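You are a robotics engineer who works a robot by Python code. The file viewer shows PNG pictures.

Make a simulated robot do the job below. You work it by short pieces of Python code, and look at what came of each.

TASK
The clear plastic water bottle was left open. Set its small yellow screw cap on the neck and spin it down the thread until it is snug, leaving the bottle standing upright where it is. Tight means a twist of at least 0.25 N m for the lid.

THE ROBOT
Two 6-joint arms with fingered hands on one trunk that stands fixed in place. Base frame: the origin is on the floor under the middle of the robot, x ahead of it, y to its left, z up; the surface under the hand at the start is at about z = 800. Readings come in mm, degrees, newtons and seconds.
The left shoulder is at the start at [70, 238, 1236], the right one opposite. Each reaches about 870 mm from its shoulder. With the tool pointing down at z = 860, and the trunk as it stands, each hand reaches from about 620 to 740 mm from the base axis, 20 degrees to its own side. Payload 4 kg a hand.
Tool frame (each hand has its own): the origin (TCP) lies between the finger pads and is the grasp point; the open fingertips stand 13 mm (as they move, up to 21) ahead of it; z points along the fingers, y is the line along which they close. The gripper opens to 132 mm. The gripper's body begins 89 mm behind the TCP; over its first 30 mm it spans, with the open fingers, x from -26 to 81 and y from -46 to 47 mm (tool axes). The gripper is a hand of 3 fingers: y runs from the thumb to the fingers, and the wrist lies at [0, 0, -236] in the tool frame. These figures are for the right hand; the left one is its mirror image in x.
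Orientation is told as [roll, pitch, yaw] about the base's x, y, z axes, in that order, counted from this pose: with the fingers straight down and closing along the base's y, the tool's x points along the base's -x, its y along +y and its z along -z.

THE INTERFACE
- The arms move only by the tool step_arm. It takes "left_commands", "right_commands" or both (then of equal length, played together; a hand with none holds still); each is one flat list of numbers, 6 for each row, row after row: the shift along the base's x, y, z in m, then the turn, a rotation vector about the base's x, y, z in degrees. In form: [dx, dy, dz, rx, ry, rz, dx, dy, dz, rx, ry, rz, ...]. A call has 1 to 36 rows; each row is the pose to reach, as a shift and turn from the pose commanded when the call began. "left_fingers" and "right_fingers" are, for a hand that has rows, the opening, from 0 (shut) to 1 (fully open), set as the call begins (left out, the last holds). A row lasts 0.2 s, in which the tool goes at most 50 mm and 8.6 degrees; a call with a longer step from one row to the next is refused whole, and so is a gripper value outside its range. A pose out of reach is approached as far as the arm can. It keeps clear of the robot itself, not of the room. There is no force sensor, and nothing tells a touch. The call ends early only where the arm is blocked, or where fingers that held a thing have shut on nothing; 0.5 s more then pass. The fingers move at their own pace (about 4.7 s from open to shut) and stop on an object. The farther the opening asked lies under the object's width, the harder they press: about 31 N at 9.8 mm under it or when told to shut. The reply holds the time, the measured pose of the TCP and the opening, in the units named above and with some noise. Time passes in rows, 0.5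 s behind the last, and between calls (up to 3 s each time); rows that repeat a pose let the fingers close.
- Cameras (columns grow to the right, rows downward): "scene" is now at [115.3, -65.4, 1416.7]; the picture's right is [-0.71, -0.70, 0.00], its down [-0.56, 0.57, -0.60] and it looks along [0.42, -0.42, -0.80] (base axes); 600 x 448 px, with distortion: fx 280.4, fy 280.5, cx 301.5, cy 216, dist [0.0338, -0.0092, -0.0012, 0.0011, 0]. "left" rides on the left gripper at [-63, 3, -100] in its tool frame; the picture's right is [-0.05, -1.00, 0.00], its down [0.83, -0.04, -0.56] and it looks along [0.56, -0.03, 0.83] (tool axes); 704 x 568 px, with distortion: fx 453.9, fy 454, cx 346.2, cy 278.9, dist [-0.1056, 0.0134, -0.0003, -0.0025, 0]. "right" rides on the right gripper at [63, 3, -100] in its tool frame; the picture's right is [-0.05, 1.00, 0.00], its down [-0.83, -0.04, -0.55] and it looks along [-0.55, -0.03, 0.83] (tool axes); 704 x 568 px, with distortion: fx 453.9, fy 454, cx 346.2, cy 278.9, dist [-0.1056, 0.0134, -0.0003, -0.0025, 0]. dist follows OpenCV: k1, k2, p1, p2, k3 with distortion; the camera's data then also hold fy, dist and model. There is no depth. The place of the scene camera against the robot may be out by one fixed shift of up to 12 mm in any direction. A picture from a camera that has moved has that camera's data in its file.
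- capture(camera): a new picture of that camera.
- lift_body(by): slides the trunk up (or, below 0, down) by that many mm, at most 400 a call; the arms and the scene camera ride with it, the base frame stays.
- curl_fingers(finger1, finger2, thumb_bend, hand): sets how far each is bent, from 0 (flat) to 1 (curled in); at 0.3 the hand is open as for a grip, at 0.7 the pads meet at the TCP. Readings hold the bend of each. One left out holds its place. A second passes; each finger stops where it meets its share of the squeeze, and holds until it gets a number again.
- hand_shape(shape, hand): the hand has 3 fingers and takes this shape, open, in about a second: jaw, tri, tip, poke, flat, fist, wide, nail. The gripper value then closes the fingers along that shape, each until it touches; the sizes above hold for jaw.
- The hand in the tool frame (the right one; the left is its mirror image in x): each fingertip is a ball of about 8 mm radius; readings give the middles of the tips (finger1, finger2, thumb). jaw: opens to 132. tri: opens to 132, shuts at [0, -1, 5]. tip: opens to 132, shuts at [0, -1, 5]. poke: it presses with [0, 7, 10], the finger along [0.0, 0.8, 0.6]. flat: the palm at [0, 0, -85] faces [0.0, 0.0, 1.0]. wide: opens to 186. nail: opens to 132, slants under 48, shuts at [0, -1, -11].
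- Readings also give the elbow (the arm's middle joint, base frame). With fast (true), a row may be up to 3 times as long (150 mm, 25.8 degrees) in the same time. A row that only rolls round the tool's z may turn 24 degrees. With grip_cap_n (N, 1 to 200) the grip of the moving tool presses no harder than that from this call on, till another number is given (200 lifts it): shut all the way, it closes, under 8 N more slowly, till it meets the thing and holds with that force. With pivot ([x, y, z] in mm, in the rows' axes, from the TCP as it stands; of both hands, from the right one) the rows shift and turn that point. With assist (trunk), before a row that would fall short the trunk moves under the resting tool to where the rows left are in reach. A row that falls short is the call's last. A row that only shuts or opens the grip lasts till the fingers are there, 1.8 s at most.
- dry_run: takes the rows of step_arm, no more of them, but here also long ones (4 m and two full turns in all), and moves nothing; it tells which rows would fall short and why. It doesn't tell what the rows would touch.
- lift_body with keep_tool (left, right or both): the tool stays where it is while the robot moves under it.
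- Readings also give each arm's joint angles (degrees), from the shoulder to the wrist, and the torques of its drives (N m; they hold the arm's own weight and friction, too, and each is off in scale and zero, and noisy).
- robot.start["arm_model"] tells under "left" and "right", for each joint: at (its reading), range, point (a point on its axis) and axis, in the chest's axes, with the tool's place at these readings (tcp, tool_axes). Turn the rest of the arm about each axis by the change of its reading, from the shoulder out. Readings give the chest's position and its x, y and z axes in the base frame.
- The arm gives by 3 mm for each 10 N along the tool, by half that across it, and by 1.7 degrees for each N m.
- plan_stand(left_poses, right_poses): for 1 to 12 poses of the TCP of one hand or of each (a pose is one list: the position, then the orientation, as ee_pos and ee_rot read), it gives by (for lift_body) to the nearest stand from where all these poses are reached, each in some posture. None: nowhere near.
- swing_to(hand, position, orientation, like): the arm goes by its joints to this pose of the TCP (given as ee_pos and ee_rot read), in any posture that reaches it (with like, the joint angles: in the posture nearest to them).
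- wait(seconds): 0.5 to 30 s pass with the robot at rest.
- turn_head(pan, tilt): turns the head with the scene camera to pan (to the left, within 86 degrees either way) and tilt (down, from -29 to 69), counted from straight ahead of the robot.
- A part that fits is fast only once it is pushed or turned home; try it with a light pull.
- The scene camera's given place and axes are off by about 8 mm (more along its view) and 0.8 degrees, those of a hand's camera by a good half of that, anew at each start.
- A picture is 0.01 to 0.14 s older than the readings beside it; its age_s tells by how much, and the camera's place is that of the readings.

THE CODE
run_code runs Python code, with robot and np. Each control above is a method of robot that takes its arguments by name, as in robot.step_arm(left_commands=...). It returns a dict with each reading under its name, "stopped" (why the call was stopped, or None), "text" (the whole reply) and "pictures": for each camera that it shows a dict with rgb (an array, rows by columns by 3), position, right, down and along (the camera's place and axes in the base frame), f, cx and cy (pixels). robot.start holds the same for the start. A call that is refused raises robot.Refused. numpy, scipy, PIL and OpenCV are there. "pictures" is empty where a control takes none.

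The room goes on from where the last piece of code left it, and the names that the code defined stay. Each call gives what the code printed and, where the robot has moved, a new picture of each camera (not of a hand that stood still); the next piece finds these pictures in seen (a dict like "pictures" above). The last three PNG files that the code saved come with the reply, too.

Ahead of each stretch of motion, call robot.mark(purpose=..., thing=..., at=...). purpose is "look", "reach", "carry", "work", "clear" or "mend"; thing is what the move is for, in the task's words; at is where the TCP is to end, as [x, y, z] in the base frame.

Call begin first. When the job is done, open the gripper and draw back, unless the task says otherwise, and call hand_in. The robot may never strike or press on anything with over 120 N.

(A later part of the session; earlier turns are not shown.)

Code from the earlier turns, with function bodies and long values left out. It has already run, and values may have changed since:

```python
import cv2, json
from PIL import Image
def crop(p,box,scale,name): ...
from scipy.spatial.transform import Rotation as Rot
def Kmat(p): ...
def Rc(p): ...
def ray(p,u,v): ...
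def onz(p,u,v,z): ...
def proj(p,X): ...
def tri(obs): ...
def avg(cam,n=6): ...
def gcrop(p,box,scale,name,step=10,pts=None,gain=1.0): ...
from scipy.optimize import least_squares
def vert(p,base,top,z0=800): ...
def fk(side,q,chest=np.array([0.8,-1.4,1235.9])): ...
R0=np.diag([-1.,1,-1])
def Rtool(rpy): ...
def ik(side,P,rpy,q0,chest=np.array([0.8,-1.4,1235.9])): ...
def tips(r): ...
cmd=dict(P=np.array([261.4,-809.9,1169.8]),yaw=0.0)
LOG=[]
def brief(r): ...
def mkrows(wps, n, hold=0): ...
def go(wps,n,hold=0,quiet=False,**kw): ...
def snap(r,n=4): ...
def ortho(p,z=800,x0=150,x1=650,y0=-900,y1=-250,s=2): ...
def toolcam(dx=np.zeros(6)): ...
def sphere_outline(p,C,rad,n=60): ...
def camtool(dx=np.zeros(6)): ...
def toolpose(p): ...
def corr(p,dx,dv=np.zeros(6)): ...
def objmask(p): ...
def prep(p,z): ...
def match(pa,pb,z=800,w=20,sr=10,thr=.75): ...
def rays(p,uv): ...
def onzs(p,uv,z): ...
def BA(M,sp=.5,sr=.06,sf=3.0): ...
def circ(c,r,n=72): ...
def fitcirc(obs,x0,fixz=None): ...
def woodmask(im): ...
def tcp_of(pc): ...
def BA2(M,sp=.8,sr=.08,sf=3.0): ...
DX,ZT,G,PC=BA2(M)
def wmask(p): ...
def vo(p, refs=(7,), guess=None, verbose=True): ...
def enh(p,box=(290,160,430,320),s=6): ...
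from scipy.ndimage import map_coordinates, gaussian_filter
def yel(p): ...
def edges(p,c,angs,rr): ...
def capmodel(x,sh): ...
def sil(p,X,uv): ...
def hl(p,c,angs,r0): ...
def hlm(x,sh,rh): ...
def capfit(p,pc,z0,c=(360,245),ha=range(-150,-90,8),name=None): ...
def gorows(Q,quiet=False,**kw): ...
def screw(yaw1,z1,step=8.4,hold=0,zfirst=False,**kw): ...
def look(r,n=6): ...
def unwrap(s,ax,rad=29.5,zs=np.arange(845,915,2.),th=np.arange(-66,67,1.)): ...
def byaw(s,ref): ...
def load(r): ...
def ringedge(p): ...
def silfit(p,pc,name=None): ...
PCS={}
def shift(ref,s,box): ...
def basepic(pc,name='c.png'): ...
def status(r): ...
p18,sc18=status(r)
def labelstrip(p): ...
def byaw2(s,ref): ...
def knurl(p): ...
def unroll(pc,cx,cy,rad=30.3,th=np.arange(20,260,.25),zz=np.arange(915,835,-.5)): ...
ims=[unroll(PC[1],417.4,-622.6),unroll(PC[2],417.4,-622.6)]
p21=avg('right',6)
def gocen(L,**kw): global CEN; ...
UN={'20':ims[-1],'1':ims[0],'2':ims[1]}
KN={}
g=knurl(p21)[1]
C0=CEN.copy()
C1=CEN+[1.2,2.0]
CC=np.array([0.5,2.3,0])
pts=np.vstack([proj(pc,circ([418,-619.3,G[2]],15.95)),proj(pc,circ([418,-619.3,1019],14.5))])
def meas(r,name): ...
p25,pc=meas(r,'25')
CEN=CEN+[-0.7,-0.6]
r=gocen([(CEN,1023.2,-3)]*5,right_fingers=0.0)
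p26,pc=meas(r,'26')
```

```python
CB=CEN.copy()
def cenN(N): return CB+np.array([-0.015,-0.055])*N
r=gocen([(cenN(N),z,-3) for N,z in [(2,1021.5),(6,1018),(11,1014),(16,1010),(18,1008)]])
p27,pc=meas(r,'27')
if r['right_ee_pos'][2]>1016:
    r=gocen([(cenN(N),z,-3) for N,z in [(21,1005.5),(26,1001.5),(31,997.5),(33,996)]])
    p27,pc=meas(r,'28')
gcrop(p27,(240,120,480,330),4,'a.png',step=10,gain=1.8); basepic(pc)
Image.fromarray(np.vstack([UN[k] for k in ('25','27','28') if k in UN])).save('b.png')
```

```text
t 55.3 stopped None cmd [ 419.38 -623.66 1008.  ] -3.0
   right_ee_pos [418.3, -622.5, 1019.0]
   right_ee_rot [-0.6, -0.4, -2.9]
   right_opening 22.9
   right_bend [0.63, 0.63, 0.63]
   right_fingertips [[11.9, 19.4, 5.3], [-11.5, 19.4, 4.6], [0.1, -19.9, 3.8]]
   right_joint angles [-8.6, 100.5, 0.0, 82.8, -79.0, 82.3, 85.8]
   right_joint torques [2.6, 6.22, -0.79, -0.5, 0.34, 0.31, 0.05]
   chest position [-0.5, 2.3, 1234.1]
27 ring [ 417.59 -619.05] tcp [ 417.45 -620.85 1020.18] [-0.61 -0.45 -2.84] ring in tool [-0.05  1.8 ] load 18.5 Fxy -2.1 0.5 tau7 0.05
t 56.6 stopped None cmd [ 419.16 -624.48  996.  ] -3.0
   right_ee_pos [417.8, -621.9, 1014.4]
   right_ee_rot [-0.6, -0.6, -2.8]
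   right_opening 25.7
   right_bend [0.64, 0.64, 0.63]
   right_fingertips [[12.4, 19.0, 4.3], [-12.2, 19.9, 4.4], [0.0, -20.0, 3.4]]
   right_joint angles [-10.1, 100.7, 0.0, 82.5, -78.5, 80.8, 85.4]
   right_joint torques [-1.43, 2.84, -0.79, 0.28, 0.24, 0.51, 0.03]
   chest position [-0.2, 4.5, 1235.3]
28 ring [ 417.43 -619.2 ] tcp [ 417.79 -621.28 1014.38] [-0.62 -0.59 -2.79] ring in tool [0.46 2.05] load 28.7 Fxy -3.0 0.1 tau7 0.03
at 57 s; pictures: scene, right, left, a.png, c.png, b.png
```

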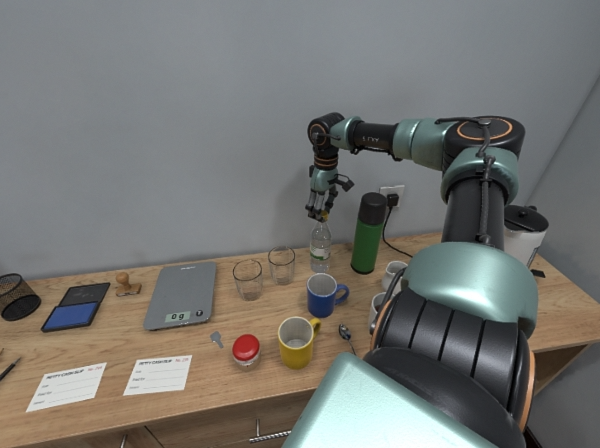

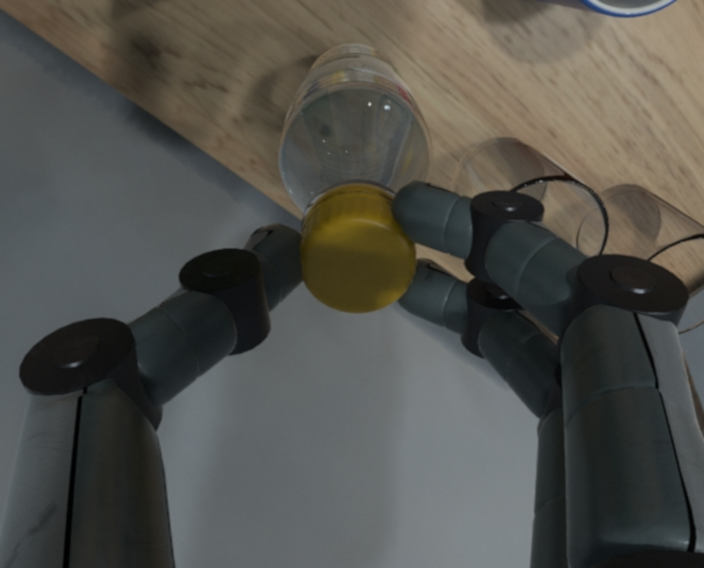

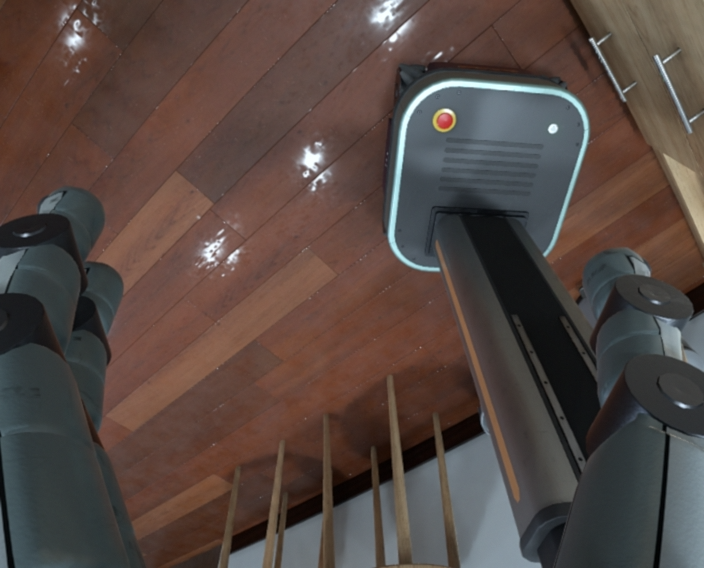

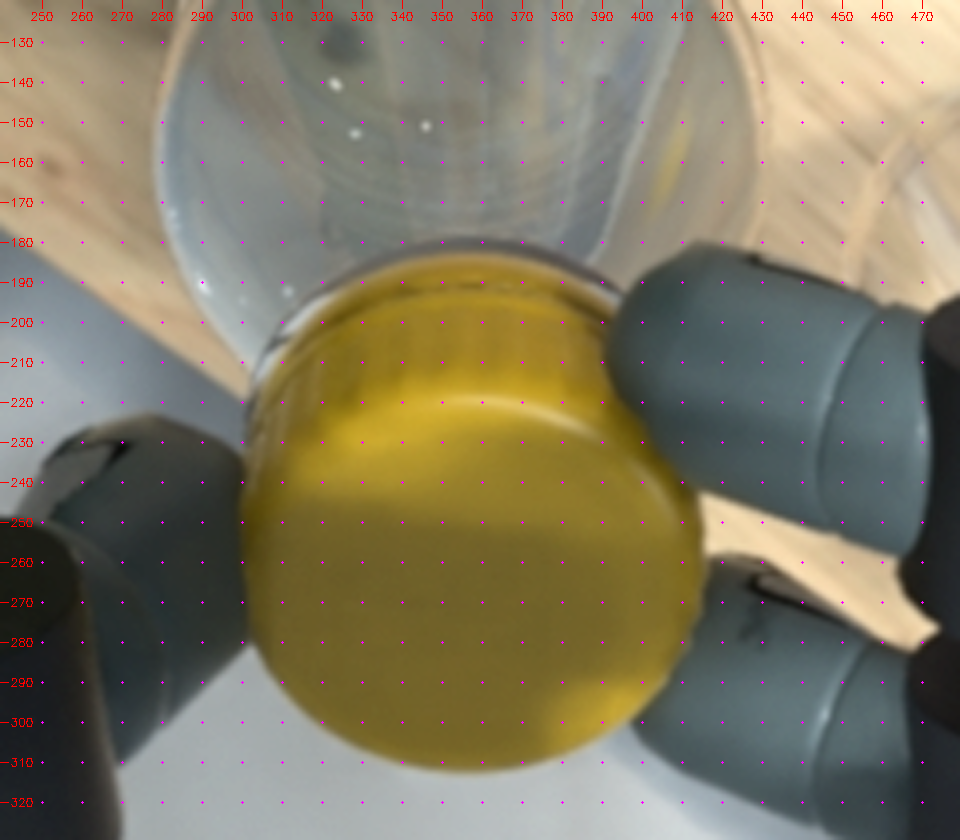

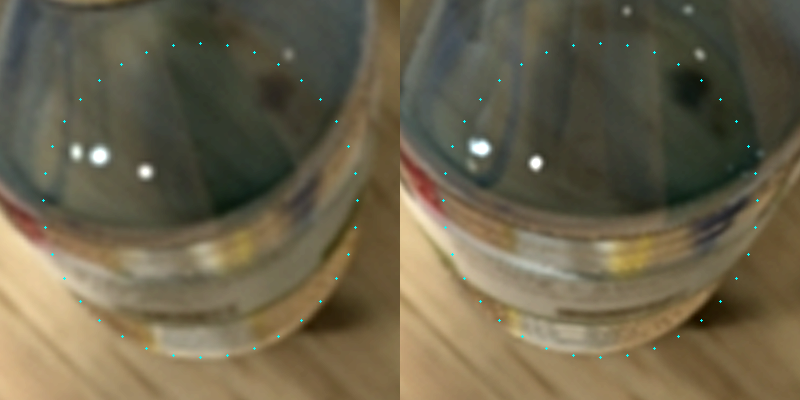

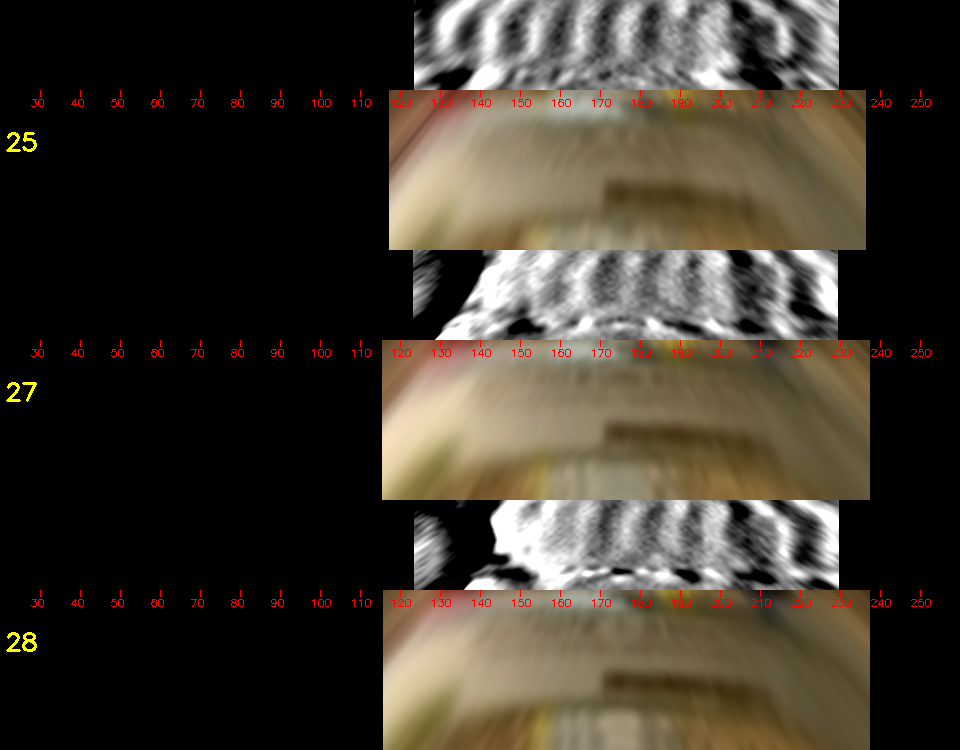

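```python
CB=CB+[0.9,0]
r=gocen([(cenN(33),996,-3)]*3,right_fingers=0.0)
p29,pc=meas(r,'29')
Image.fromarray(np.vstack([cv2.resize(np.clip(p['rgb'][160:330,220:500]*1.8,0,255).astype(np.uint8),None,fx=2.5,fy=2.5,interpolation=cv2.INTER_CUBIC) for p in (p18,p27,p29)])).save('a.png')
for P,y,l in LOG[3:]:
    f=np.array(l['right_fingertips']); print(l['t'],l['right_opening'],round((f[0,1]+f[1,1])/2-f[2,1],1),l['right_bend'],load(l),l['right_ee_pos'][2])
```

```text
t 57.7 stopped None cmd [ 420.06 -624.48  996.  ] -3.0
   right_ee_pos [418.4, -622.1, 1012.1]
   right_ee_rot [-0.5, -0.5, -2.8]
   right_opening 25.8
   right_bend [0.64, 0.64, 0.63]
   right_fingertips [[12.1, 17.9, 4.7], [-11.6, 18.5, 2.9], [0.6, -18.7, 3.1]]
   right_joint angles [-11.7, 101.9, 0.0, 81.9, -76.8, 79.6, 84.9]
   right_joint torques [-1.33, 2.77, -1.17, -0.67, -0.13, 0.08, 0.06]
   chest position [-0.5, 4.8, 1235.2]
29 ring [ 417.95 -620.18] tcp [ 418.4  -621.29 1013.59] [-0.52 -0.47 -2.85] ring in tool [0.5  1.09] load 28.6 Fxy -1.1 -1.5 tau7 0.06
10.1 44.0 60.8 [0.57, 0.57, 0.57] 6.5 815.3
11.6 25.7 38.0 [0.63, 0.63, 0.63] 8.0 813.3
13.6 26.4 38.0 [0.63, 0.63, 0.63] 6.2 925.1
21.2 25.3 38.0 [0.63, 0.63, 0.63] -0.6 1058.5
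22.6 25.3 38.0 [0.63, 0.63, 0.63] 0.4 1026.9
23.6 25.1 38.0 [0.63, 0.64, 0.63] 4.3 1023.4
25.1 25.1 38.2 [0.64, 0.64, 0.63] 7.9 1023.3
25.8 25.6 38.3 [0.64, 0.64, 0.63] 0.7 1025.9
27.1 25.6 38.3 [0.64, 0.64, 0.63] -0.4 1023.7
28.4 25.6 38.3 [0.64, 0.64, 0.63] 2.8 1017.7
31.9 25.4 38.3 [0.64, 0.64, 0.63] 5.2 1016.7
35.0 25.4 38.3 [0.64, 0.64, 0.63] 7.0 1015.0
36.7 25.4 38.3 [0.64, 0.64, 0.63] 13.9 1014.3
38.2 26.1 36.6 [0.64, 0.64, 0.63] 21.6 1012.2
39.5 27.6 37.3 [0.64, 0.64, 0.63] 29.8 1010.3
40.4 27.7 37.3 [0.64, 0.64, 0.63] 29.3 1010.1
41.3 27.7 37.3 [0.63, 0.64, 0.63] 30.9 1009.6
42.0 27.8 37.3 [0.63, 0.64, 0.63] 27.8 1009.6
43.3 27.8 37.3 [0.63, 0.64, 0.63] 31.8 1009.2
47.0 26.7 37.1 [0.63, 0.63, 0.63] 0.9 1012.1
48.5 26.7 36.2 [0.63, 0.63, 0.63] 1.6 1012.4
50.1 25.9 37.0 [0.63, 0.64, 0.63] 1.3 1012.7
52.5 35.7 52.8 [0.6, 0.6, 0.59] 1.4 1022.8
53.8 21.6 38.3 [0.63, 0.63, 0.64] 2.2 1025.0
55.3 22.9 39.3 [0.63, 0.63, 0.63] 18.5 1019.0
56.6 25.7 39.4 [0.64, 0.64, 0.63] 28.7 1014.4
57.7 25.8 36.9 [0.64, 0.64, 0.63] 28.6 1012.1
at 58 s; pictures: scene, a.png
```

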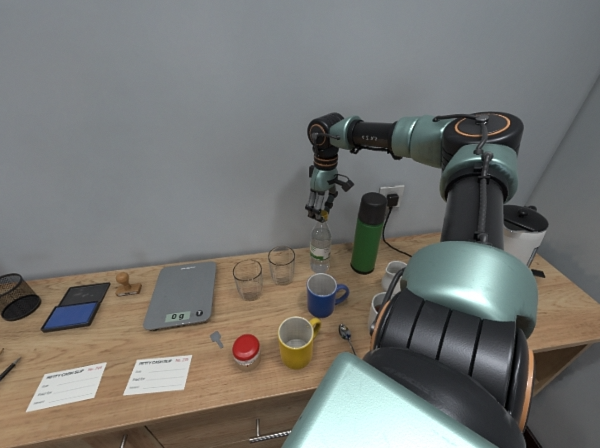

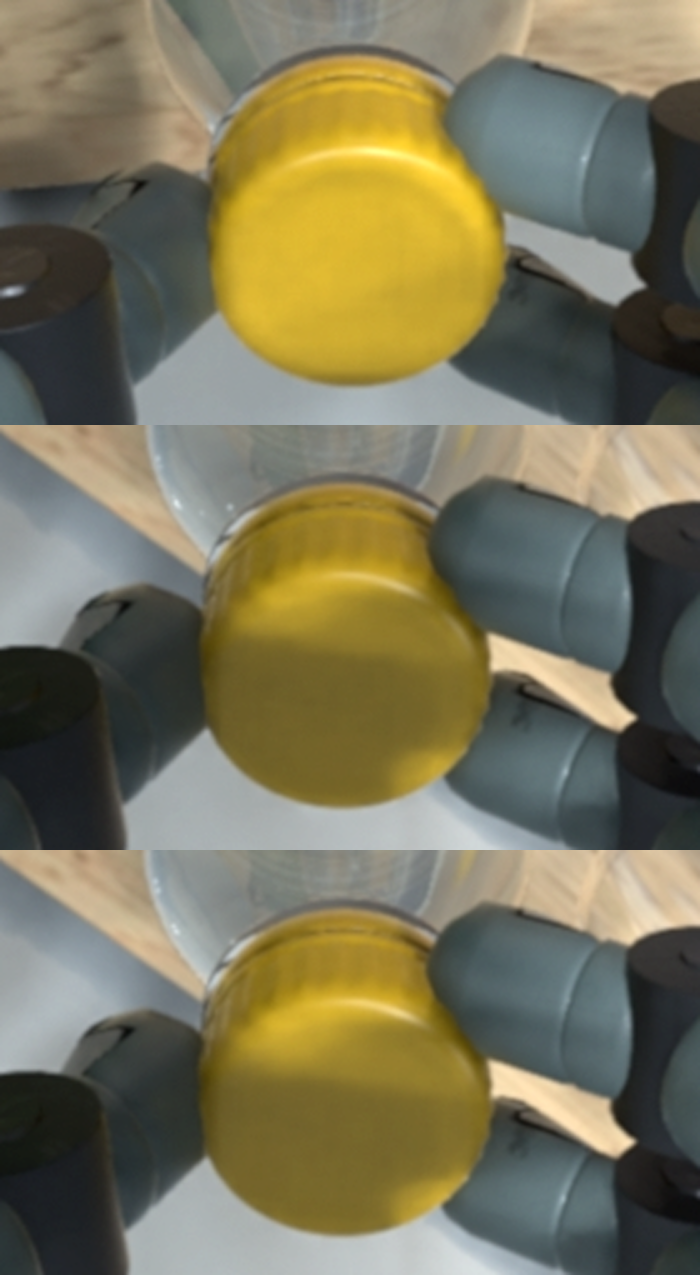

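```python
CB=CB+[0.2,0.6]
r=gocen([(cenN(N),z,y) for N,z,y in [(34,994,-4),(35,991.5,-6),(36,989.5,-8.5),(37,988,-11),(37,987.5,-13.5)]])
p30,pc=meas(r,'30')
gcrop(p30,(240,120,480,330),4,'a.png',step=10,gain=1.8); basepic(pc)
Image.fromarray(np.vstack([UN[k] for k in ('25','29','30')])).save('b.png')
```

```text
t 59.2 stopped None cmd [ 419.77 -624.13  987.5 ] -13.5
   right_ee_pos [417.7, -622.4, 1007.6]
   right_ee_rot [-0.2, -0.8, -13.4]
   right_opening 27.1
   right_bend [0.66, 0.64, 0.63]
   right_fingertips [[11.8, 16.7, 3.0], [-11.9, 20.1, 3.3], [0.6, -18.7, 3.1]]
   right_joint angles [-12.4, 101.5, 0.0, 81.9, -76.9, 78.7, 95.4]
   right_joint torques [-1.29, 1.68, -1.11, 0.18, -0.21, -0.84, 0.01]
   chest position [-2.9, 5.9, 1235.8]
30 ring [ 418.69 -619.73] tcp [ 417.42 -621.58 1007.87] [ -0.17  -0.81 -13.4 ] ring in tool [-0.8   2.09] load 30.0 Fxy 2.9 -1.9 tau7 0.01
at 59 s; pictures: scene, right, a.png, c.png, b.png
```

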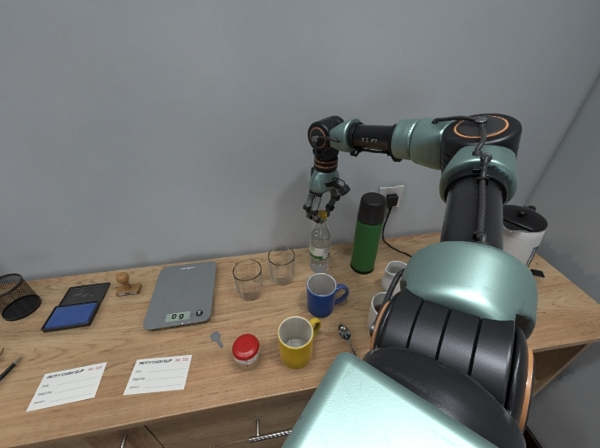

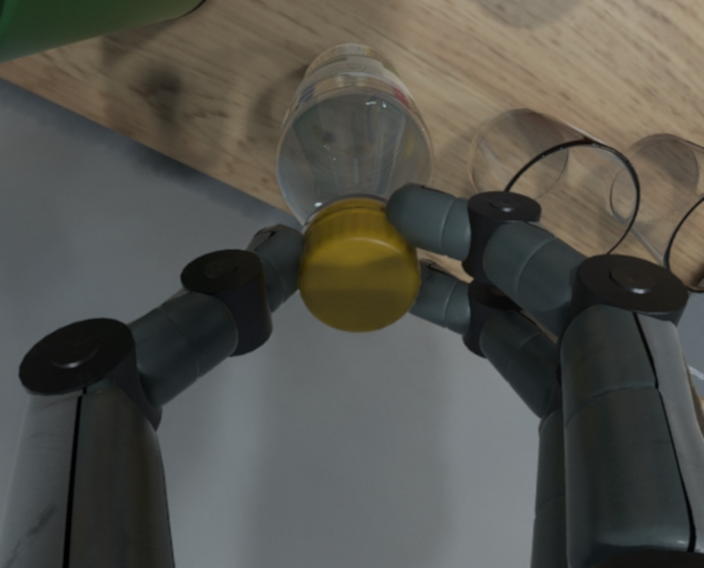

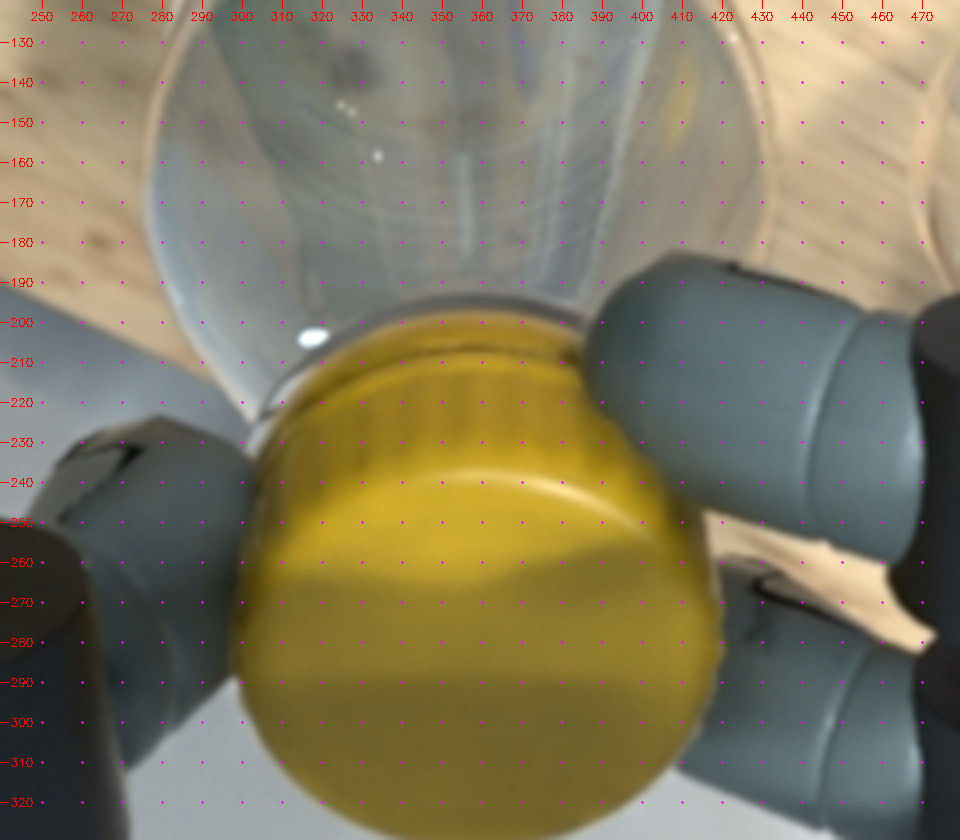

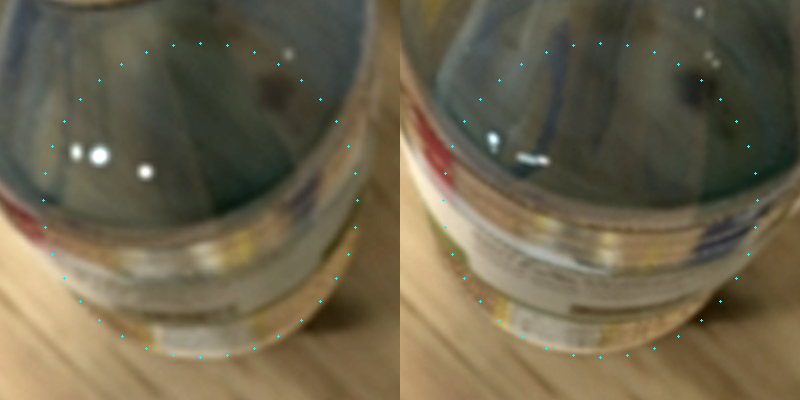

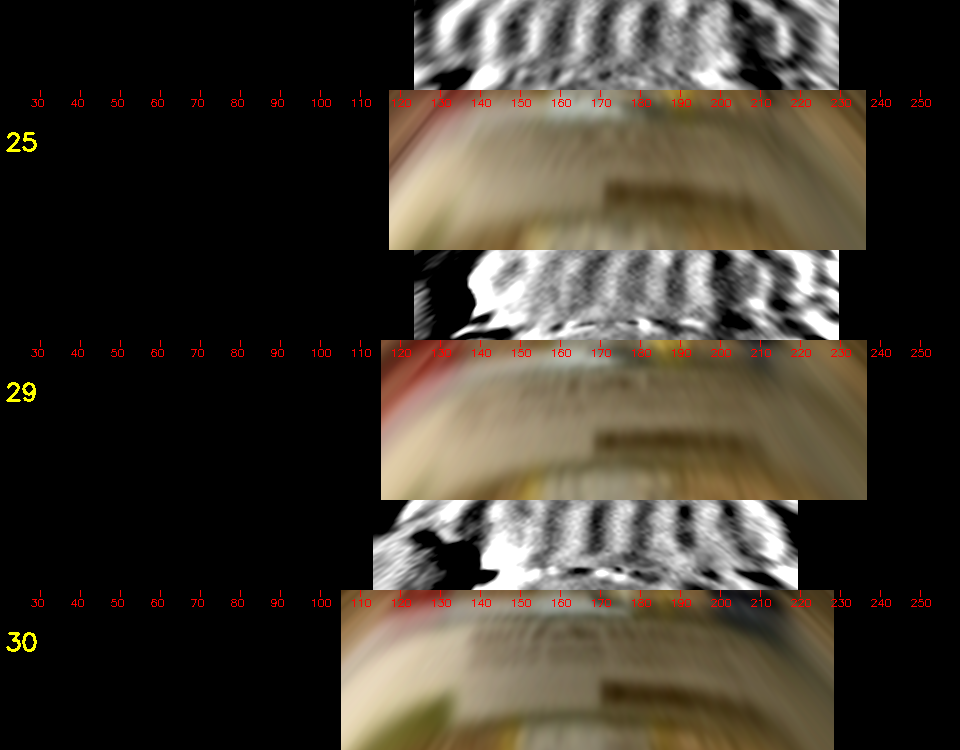

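```python
robot.mark(purpose="mend",thing="yellow screw cap",at=[419,-621,1034])
CB=CB+[-0.9,-0.6]; print(CB)
r=gocen([(cenN(N),z,-13.5) for N,z in [(27,990),(18,996),(8,1002.5),(2,1007),(1,1007.5)]],quiet=True); print(r['right_ee_pos'],load(r))
r=gocen([(CB,z,y) for z,y in [(1007.5,-13.5),(1007.5,-13.5),(1007.5,-13.5),(1008,-13.5),(1012,-13),(1020,-10),(1029,-6),(1034.5,-3)]],right_fingers=0.28,quiet=True); print(r['right_ee_pos'],r['right_opening'])
p31,pc=meas(r,'31')
if tcp_of(pc)[0][2]>1034:
    r=gocen([(CB,1034.5,-3)]*3,right_fingers=9/132)
    p32,pc=meas(r,'32'); P,R=tcp_of(pc); print(P+np.array(r['right_fingertips'])@R.T)
    gcrop(p32,(240,110,480,330),4,'a.png',step=10,gain=1.8,pts=np.vstack([sphere_outline(toolcam(DX),np.array(t),8) for t in r['right_fingertips']]))
    s=avg('scene',6); gcrop(s,(290,170,360,285),9,'c.png',gain=1.3)
Image.fromarray(np.vstack([UN[k] for k in ('25','31')])).save('b.png')
```

```text
[ 419.47 -620.34]
[416.8, -621.5, 1009.7] 0.3
[419.1, -621.8, 1035.6] 35.5
31 ring [ 418.51 -619.65] tcp [ 417.76 -621.18 1036.57] [-0.12  0.1  -3.15] ring in tool [-0.66  1.58] load 0.2 Fxy -0.0 0.4 tau7 0.02
t 64.1 stopped None cmd [ 419.85 -622.67 1034.5 ] -3.0
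   right_ee_pos [419.1, -622.1, 1035.3]
   right_ee_rot [-0.2, 0.2, -3.3]
   right_opening 8.1
   right_bend [0.68, 0.68, 0.68]
   right_fingertips [[11.4, 11.7, 5.2], [-11.8, 12.5, 4.6], [-0.3, -12.8, 3.6]]
   right_joint angles [-8.0, 102.5, 0.0, 82.3, -76.6, 83.8, 85.7]
   right_joint torques [8.94, 13.26, -0.65, -1.63, 0.24, -0.27, 0.12]
   chest position [2.1, 0.2, 1233.4]
32 ring [ 418.5  -619.62] tcp [ 417.8  -621.46 1036.21] [-0.11  0.12 -3.27] ring in tool [-0.6   1.88] load 0.2 Fxy 0.4 0.1 tau7 0.12
[[ 407.07 -609.14 1031.02]
 [ 430.28 -609.66 1031.56]
 [ 417.36 -634.27 1032.64]]
at 64 s; pictures: scene, right, left, a.png, c.png, b.png
```

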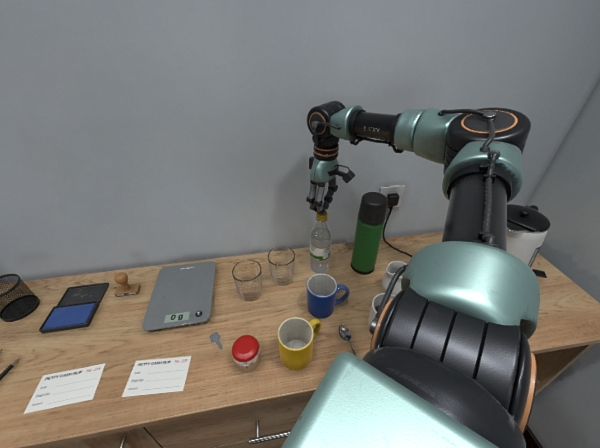

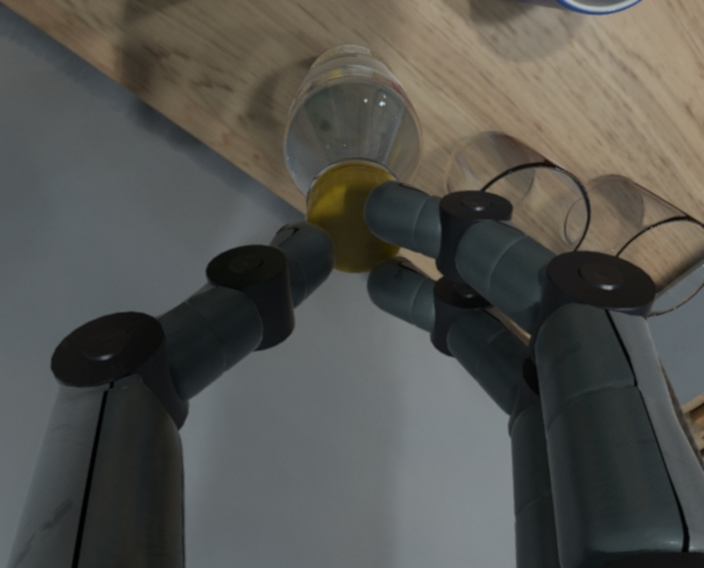

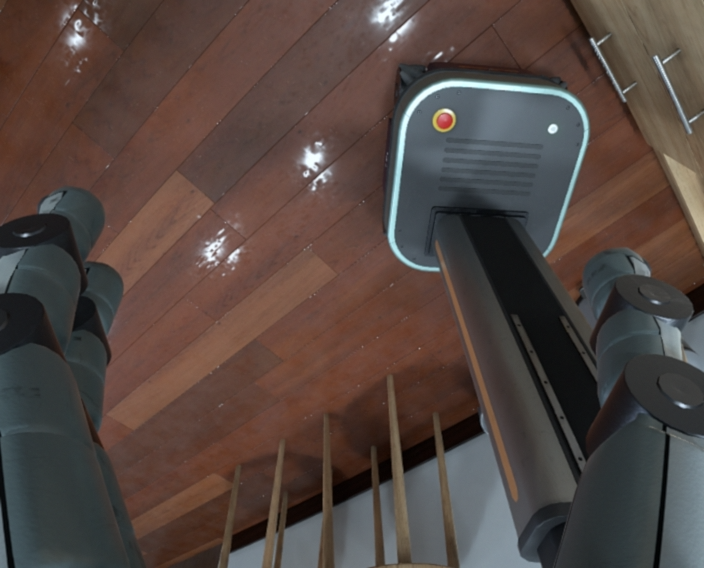

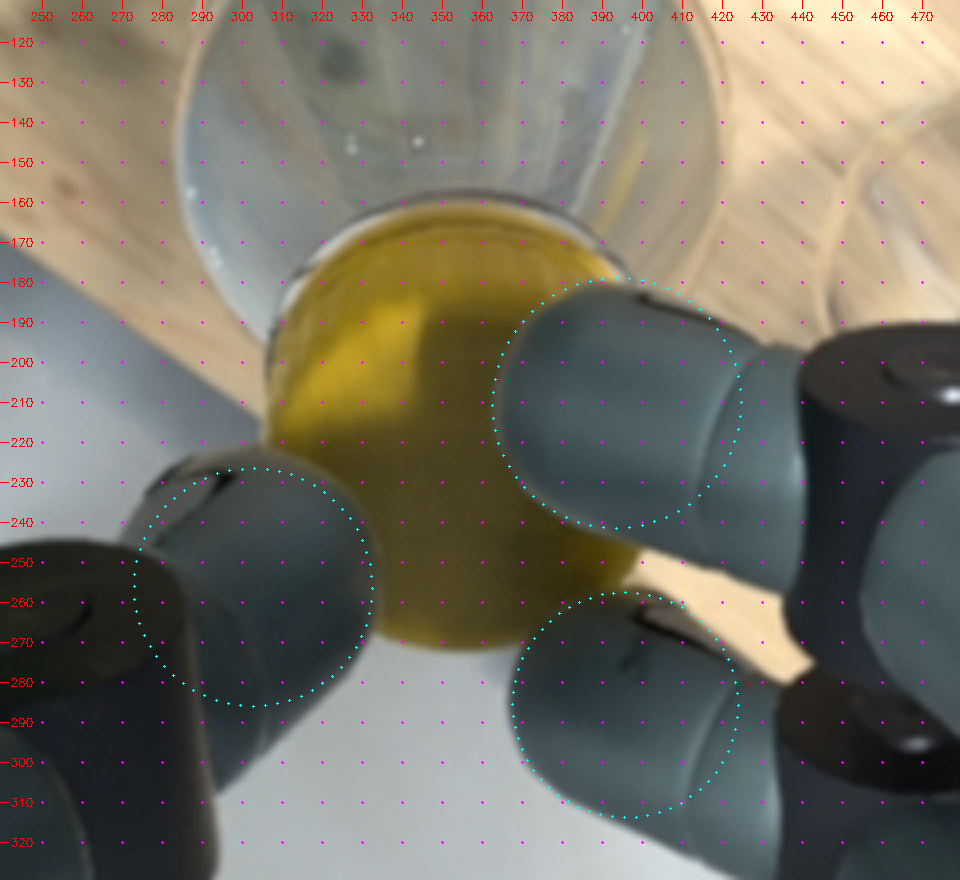

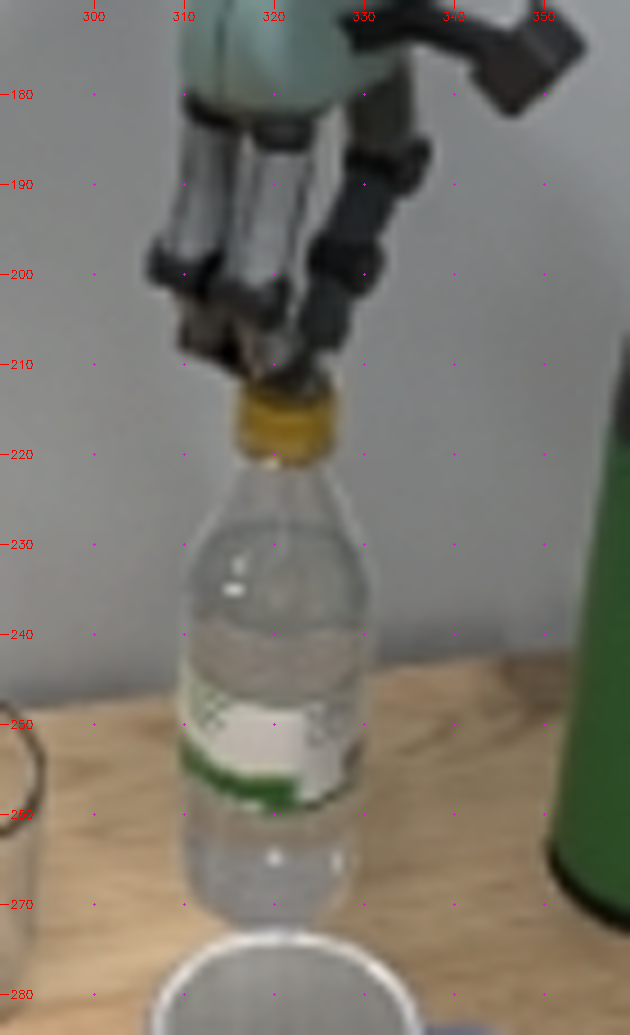

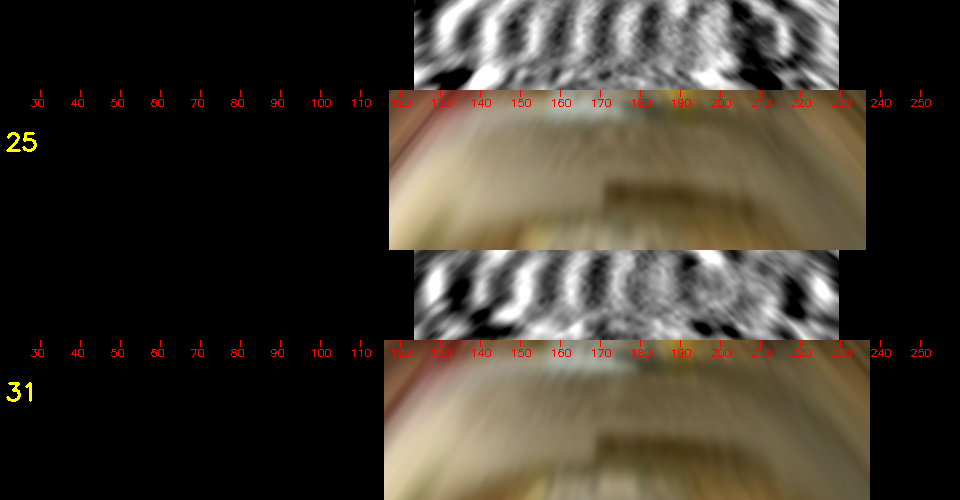

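```python
robot.mark(purpose="work",thing="yellow screw cap",at=[419,-622,1029])
CB=CB+[0.3,-1.3]
r=gocen([(CB,z,-3) for z in (1033,1030.5,1028,1026.5,1026)],quiet=True); print(r['right_ee_pos'],r['right_opening'],r['right_fingertips'])
p33,pc=meas(r,'33'); P,R=tcp_of(pc); e=(R.T@(np.r_[418.5,-619.6,P[2]]-P))[:2]-[0.2,2.4]; print('err',e)
if np.abs(e).max()<1.0:
    r=gocen([(cenN(N),z,-3) for N,z in [(2,1024),(7,1020.5),(12,1017),(15,1015)]])
    p33,pc=meas(r,'34')
gcrop(p33,(240,110,480,330),4,'a.png',step=10,gain=1.8,pts=np.vstack([sphere_outline(toolcam(DX),np.array(t),8) for t in [[11.4, 11.7, 5.2], [-11.8, 12.5, 4.6], [-0.3, -12.8, 3.6]]]))
```

```text
[418.7, -623.1, 1031.1] 8.8 [[12.3, 11.1, 5.2], [-11.8, 12.5, 4.6], [-0.6, -14.8, 3.6]]
33 ring [ 418.17 -621.01] tcp [ 417.81 -622.51 1031.57] [-0.05 -0.05 -3.03] ring in tool [-0.28  1.51] load 4.9 Fxy 0.0 -0.8 tau7 0.09
err [-0.73  0.54]
t 66.9 stopped None cmd [ 419.93 -624.79 1015.  ] -3.0
   right_ee_pos [418.7, -621.1, 1028.7]
   right_ee_rot [-0.3, -0.3, -3.1]
   right_opening 9.4
   right_bend [0.69, 0.69, 0.67]
   right_fingertips [[12.4, 10.9, 3.6], [-11.9, 10.9, 4.1], [-0.6, -14.8, 3.6]]
   right_joint angles [-10.1, 103.0, 0.0, 81.5, -75.7, 81.7, 84.8]
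   right_joint torques [0.8, 5.14, -1.4, -0.74, -0.05, -0.3, -0.01]
   chest position [-0.2, 3.9, 1235.0]
34 ring [ 418.22 -619.54] tcp [ 417.54 -621.14 1030.44] [-0.23 -0.38 -3.1 ] ring in tool [-0.59  1.64] load 22.5 Fxy 0.5 -1.2 tau7 -0.01
at 67 s; pictures: scene, right, left, a.png
```

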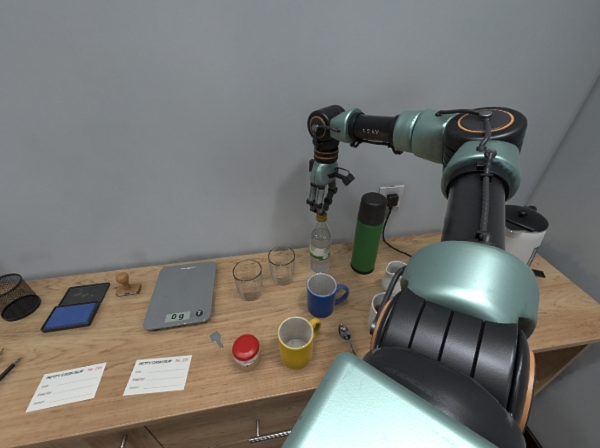

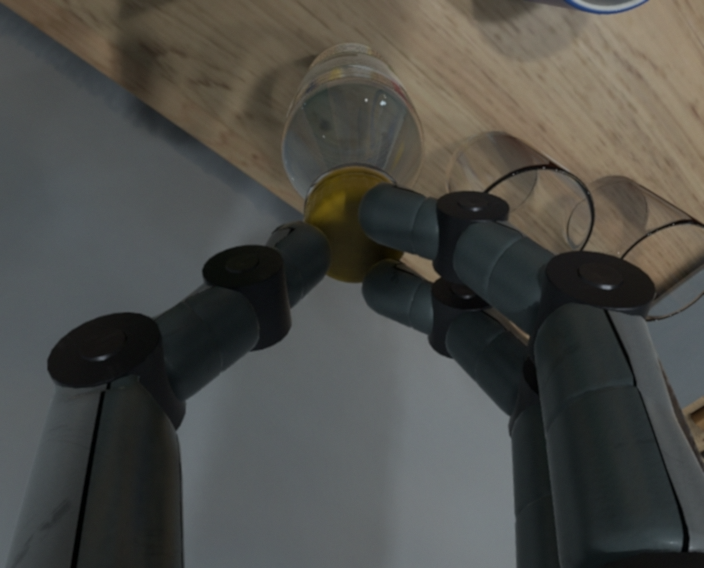

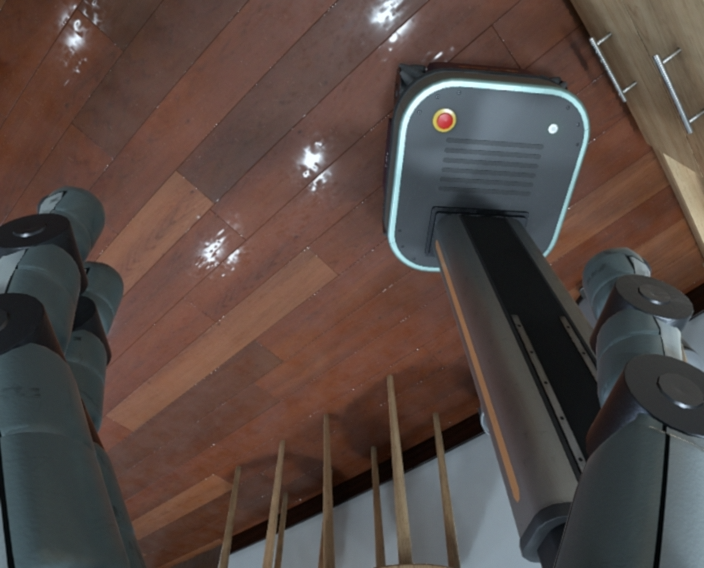

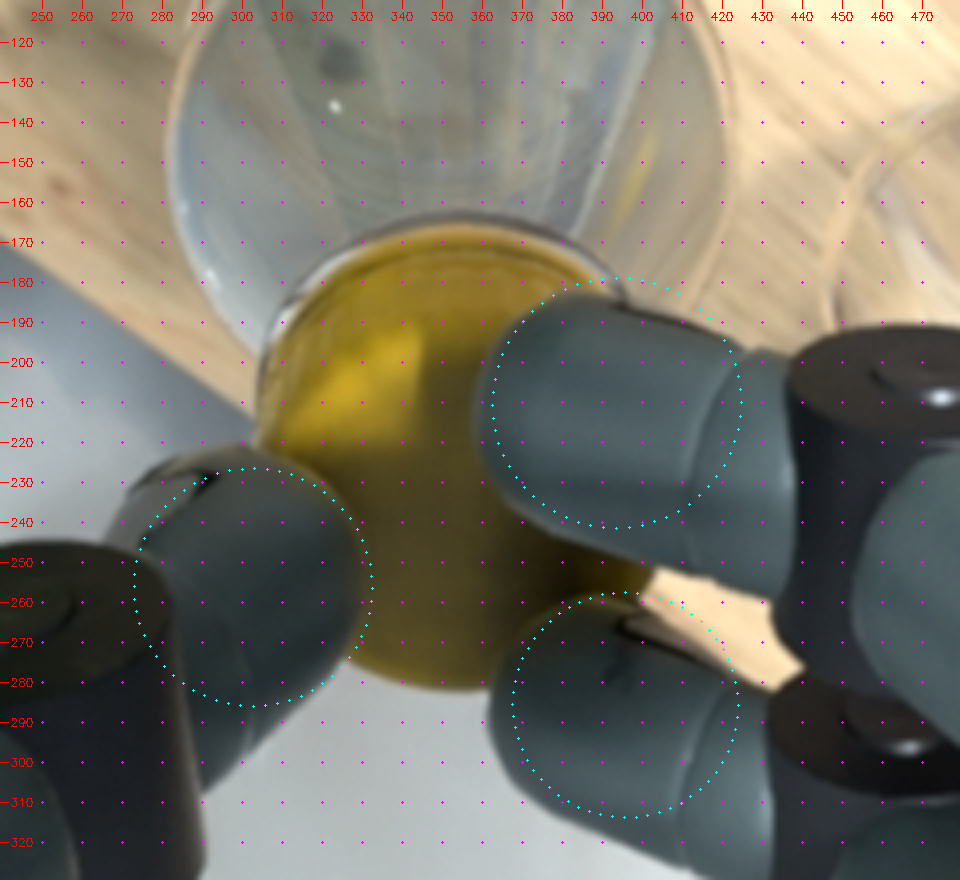

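```python
CC=np.array([-0.4,1.6,0]); CEN=(cmd['P']+Rtool([0,0,cmd['yaw']])@CC)[:2]; C22=CEN.copy()
r=gocen([(C22+[0.1,0],z,-3) for z in (1013,1010,1007.5,1006.5)],quiet=True); print(r['right_ee_pos'],r['right_opening'],r['right_fingertips'])
p35,pc=meas(r,'35')
if r['stopped'] is None and tcp_of(pc)[0][2]>1028 and r['right_opening']<12:
    r=gocen([(C22+[0.2,0],z,-3) for z in (1005,1002.5,1000.5,999.5)])
    p35,pc=meas(r,'36')
gcrop(p35,(240,110,480,330),4,'a.png',step=10,gain=1.8,pts=np.vstack([sphere_outline(toolcam(DX),np.array(t),8) for t in [[11.4, 11.7, 5.2], [-11.8, 12.5, 4.6], [-0.3, -12.8, 3.6]]]))
```

```text
[418.5, -621.0, 1028.7] 8.7 [[12.4, 10.9, 3.6], [-11.9, 10.9, 4.1], [0.4, -13.3, 4.0]]
35 ring [ 418.67 -619.42] tcp [ 418.   -620.97 1030.52] [-0.26 -0.62 -3.07] ring in tool [-0.59  1.58] load 38.0 Fxy -0.1 -1.6 tau7 -0.04
t 69.5 stopped None cmd [ 420.13 -624.79  999.5 ] -3.0
   right_ee_pos [418.2, -620.6, 1028.6]
   right_ee_rot [-0.2, -0.9, -3.1]
   right_opening 9.1
   right_bend [0.69, 0.69, 0.67]
   right_fingertips [[12.4, 10.9, 3.6], [-11.9, 9.5, 4.1], [0.4, -13.3, 4.0]]
   right_joint angles [-10.7, 102.9, 0.0, 80.9, -75.4, 80.7, 84.1]
   right_joint torques [-9.44, -5.57, -0.95, 1.74, -0.17, 0.23, -0.05]
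   chest position [-3.7, 8.4, 1235.1]
36 ring [ 418.24 -619.37] tcp [ 417.52 -620.65 1030.3 ] [-0.28 -0.92 -3.07] ring in tool [-0.65  1.31] load 51.2 Fxy -1.8 -1.7 tau7 -0.05
at 69 s; pictures: scene, left, a.png
```

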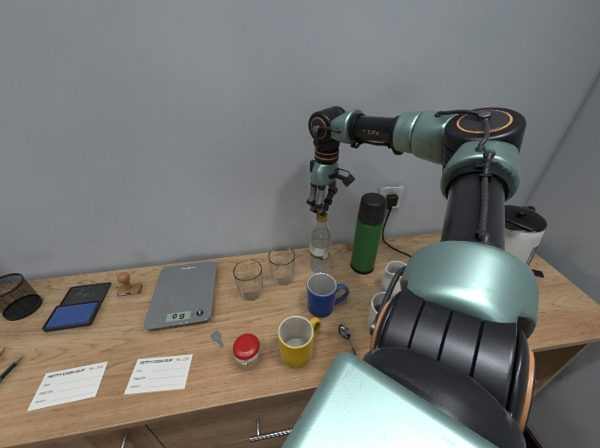

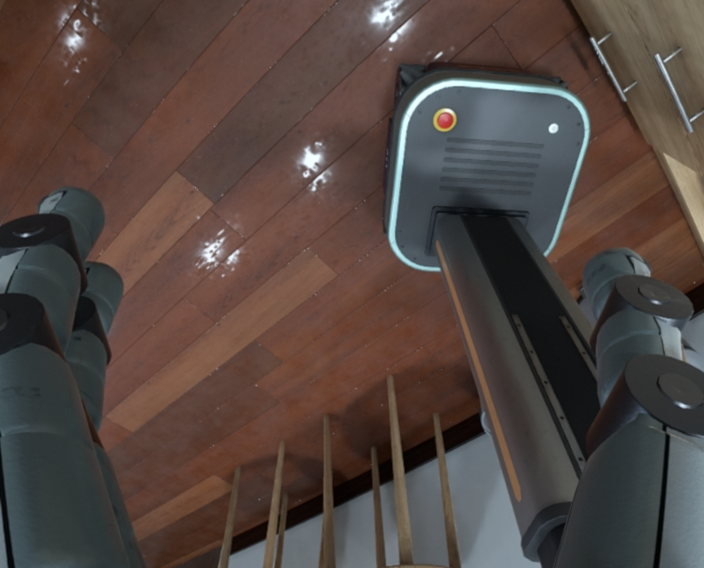

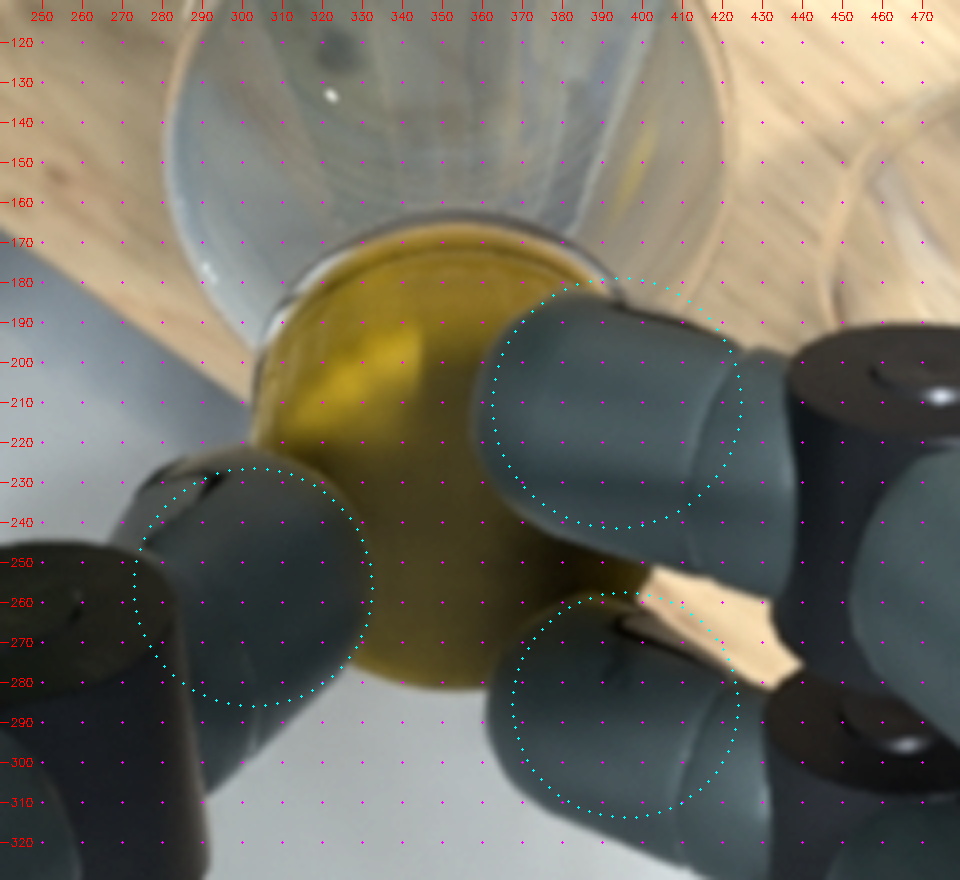

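```python
CEN=CEN+[0.3,0.2]
names=['31','36']
for i,y in enumerate((-8,-13,-18)):
    r=screw(y,999.5,step=2.5,quiet=True); print(r['right_ee_pos'],r['right_ee_rot'],r['right_opening'],r['right_fingertips'])
    n='t%d'%i; p,pc=meas(r,n); names.append(n)
    d=shift(p35,p,(315,160,365,182)); print('  cap drift px',d)
    if r['stopped'] or np.abs(d).max()>5 or r['right_joint torques'][6]>0.55: break
gcrop(p,(240,110,480,330),4,'a.png',step=10,gain=1.8,pts=np.vstack([sphere_outline(toolcam(DX),np.array(t),8) for t in [[11.4, 11.7, 5.2], [-11.8, 12.5, 4.6], [-0.3, -12.8, 3.6]]]))
Image.fromarray(np.vstack([UN[k] for k in names])).save('b.png')
```

```text
[416.4, -621.0, 1031.2] [0.0, -1.1, -7.8] 8.3 [[12.7, 10.7, 4.8], [-12.0, 12.9, 5.0], [0.0, -13.9, 3.6]]
t0 ring [ 416.58 -621.02] tcp [ 416.19 -621.51 1031.45] [ 0.02 -1.21 -7.74] ring in tool [-0.31  0.54] load 52.1 Fxy -1.2 0.5 tau7 0.11
  cap drift px [5.72 0.41]
at 70 s; pictures: scene, right, a.png, b.png
```

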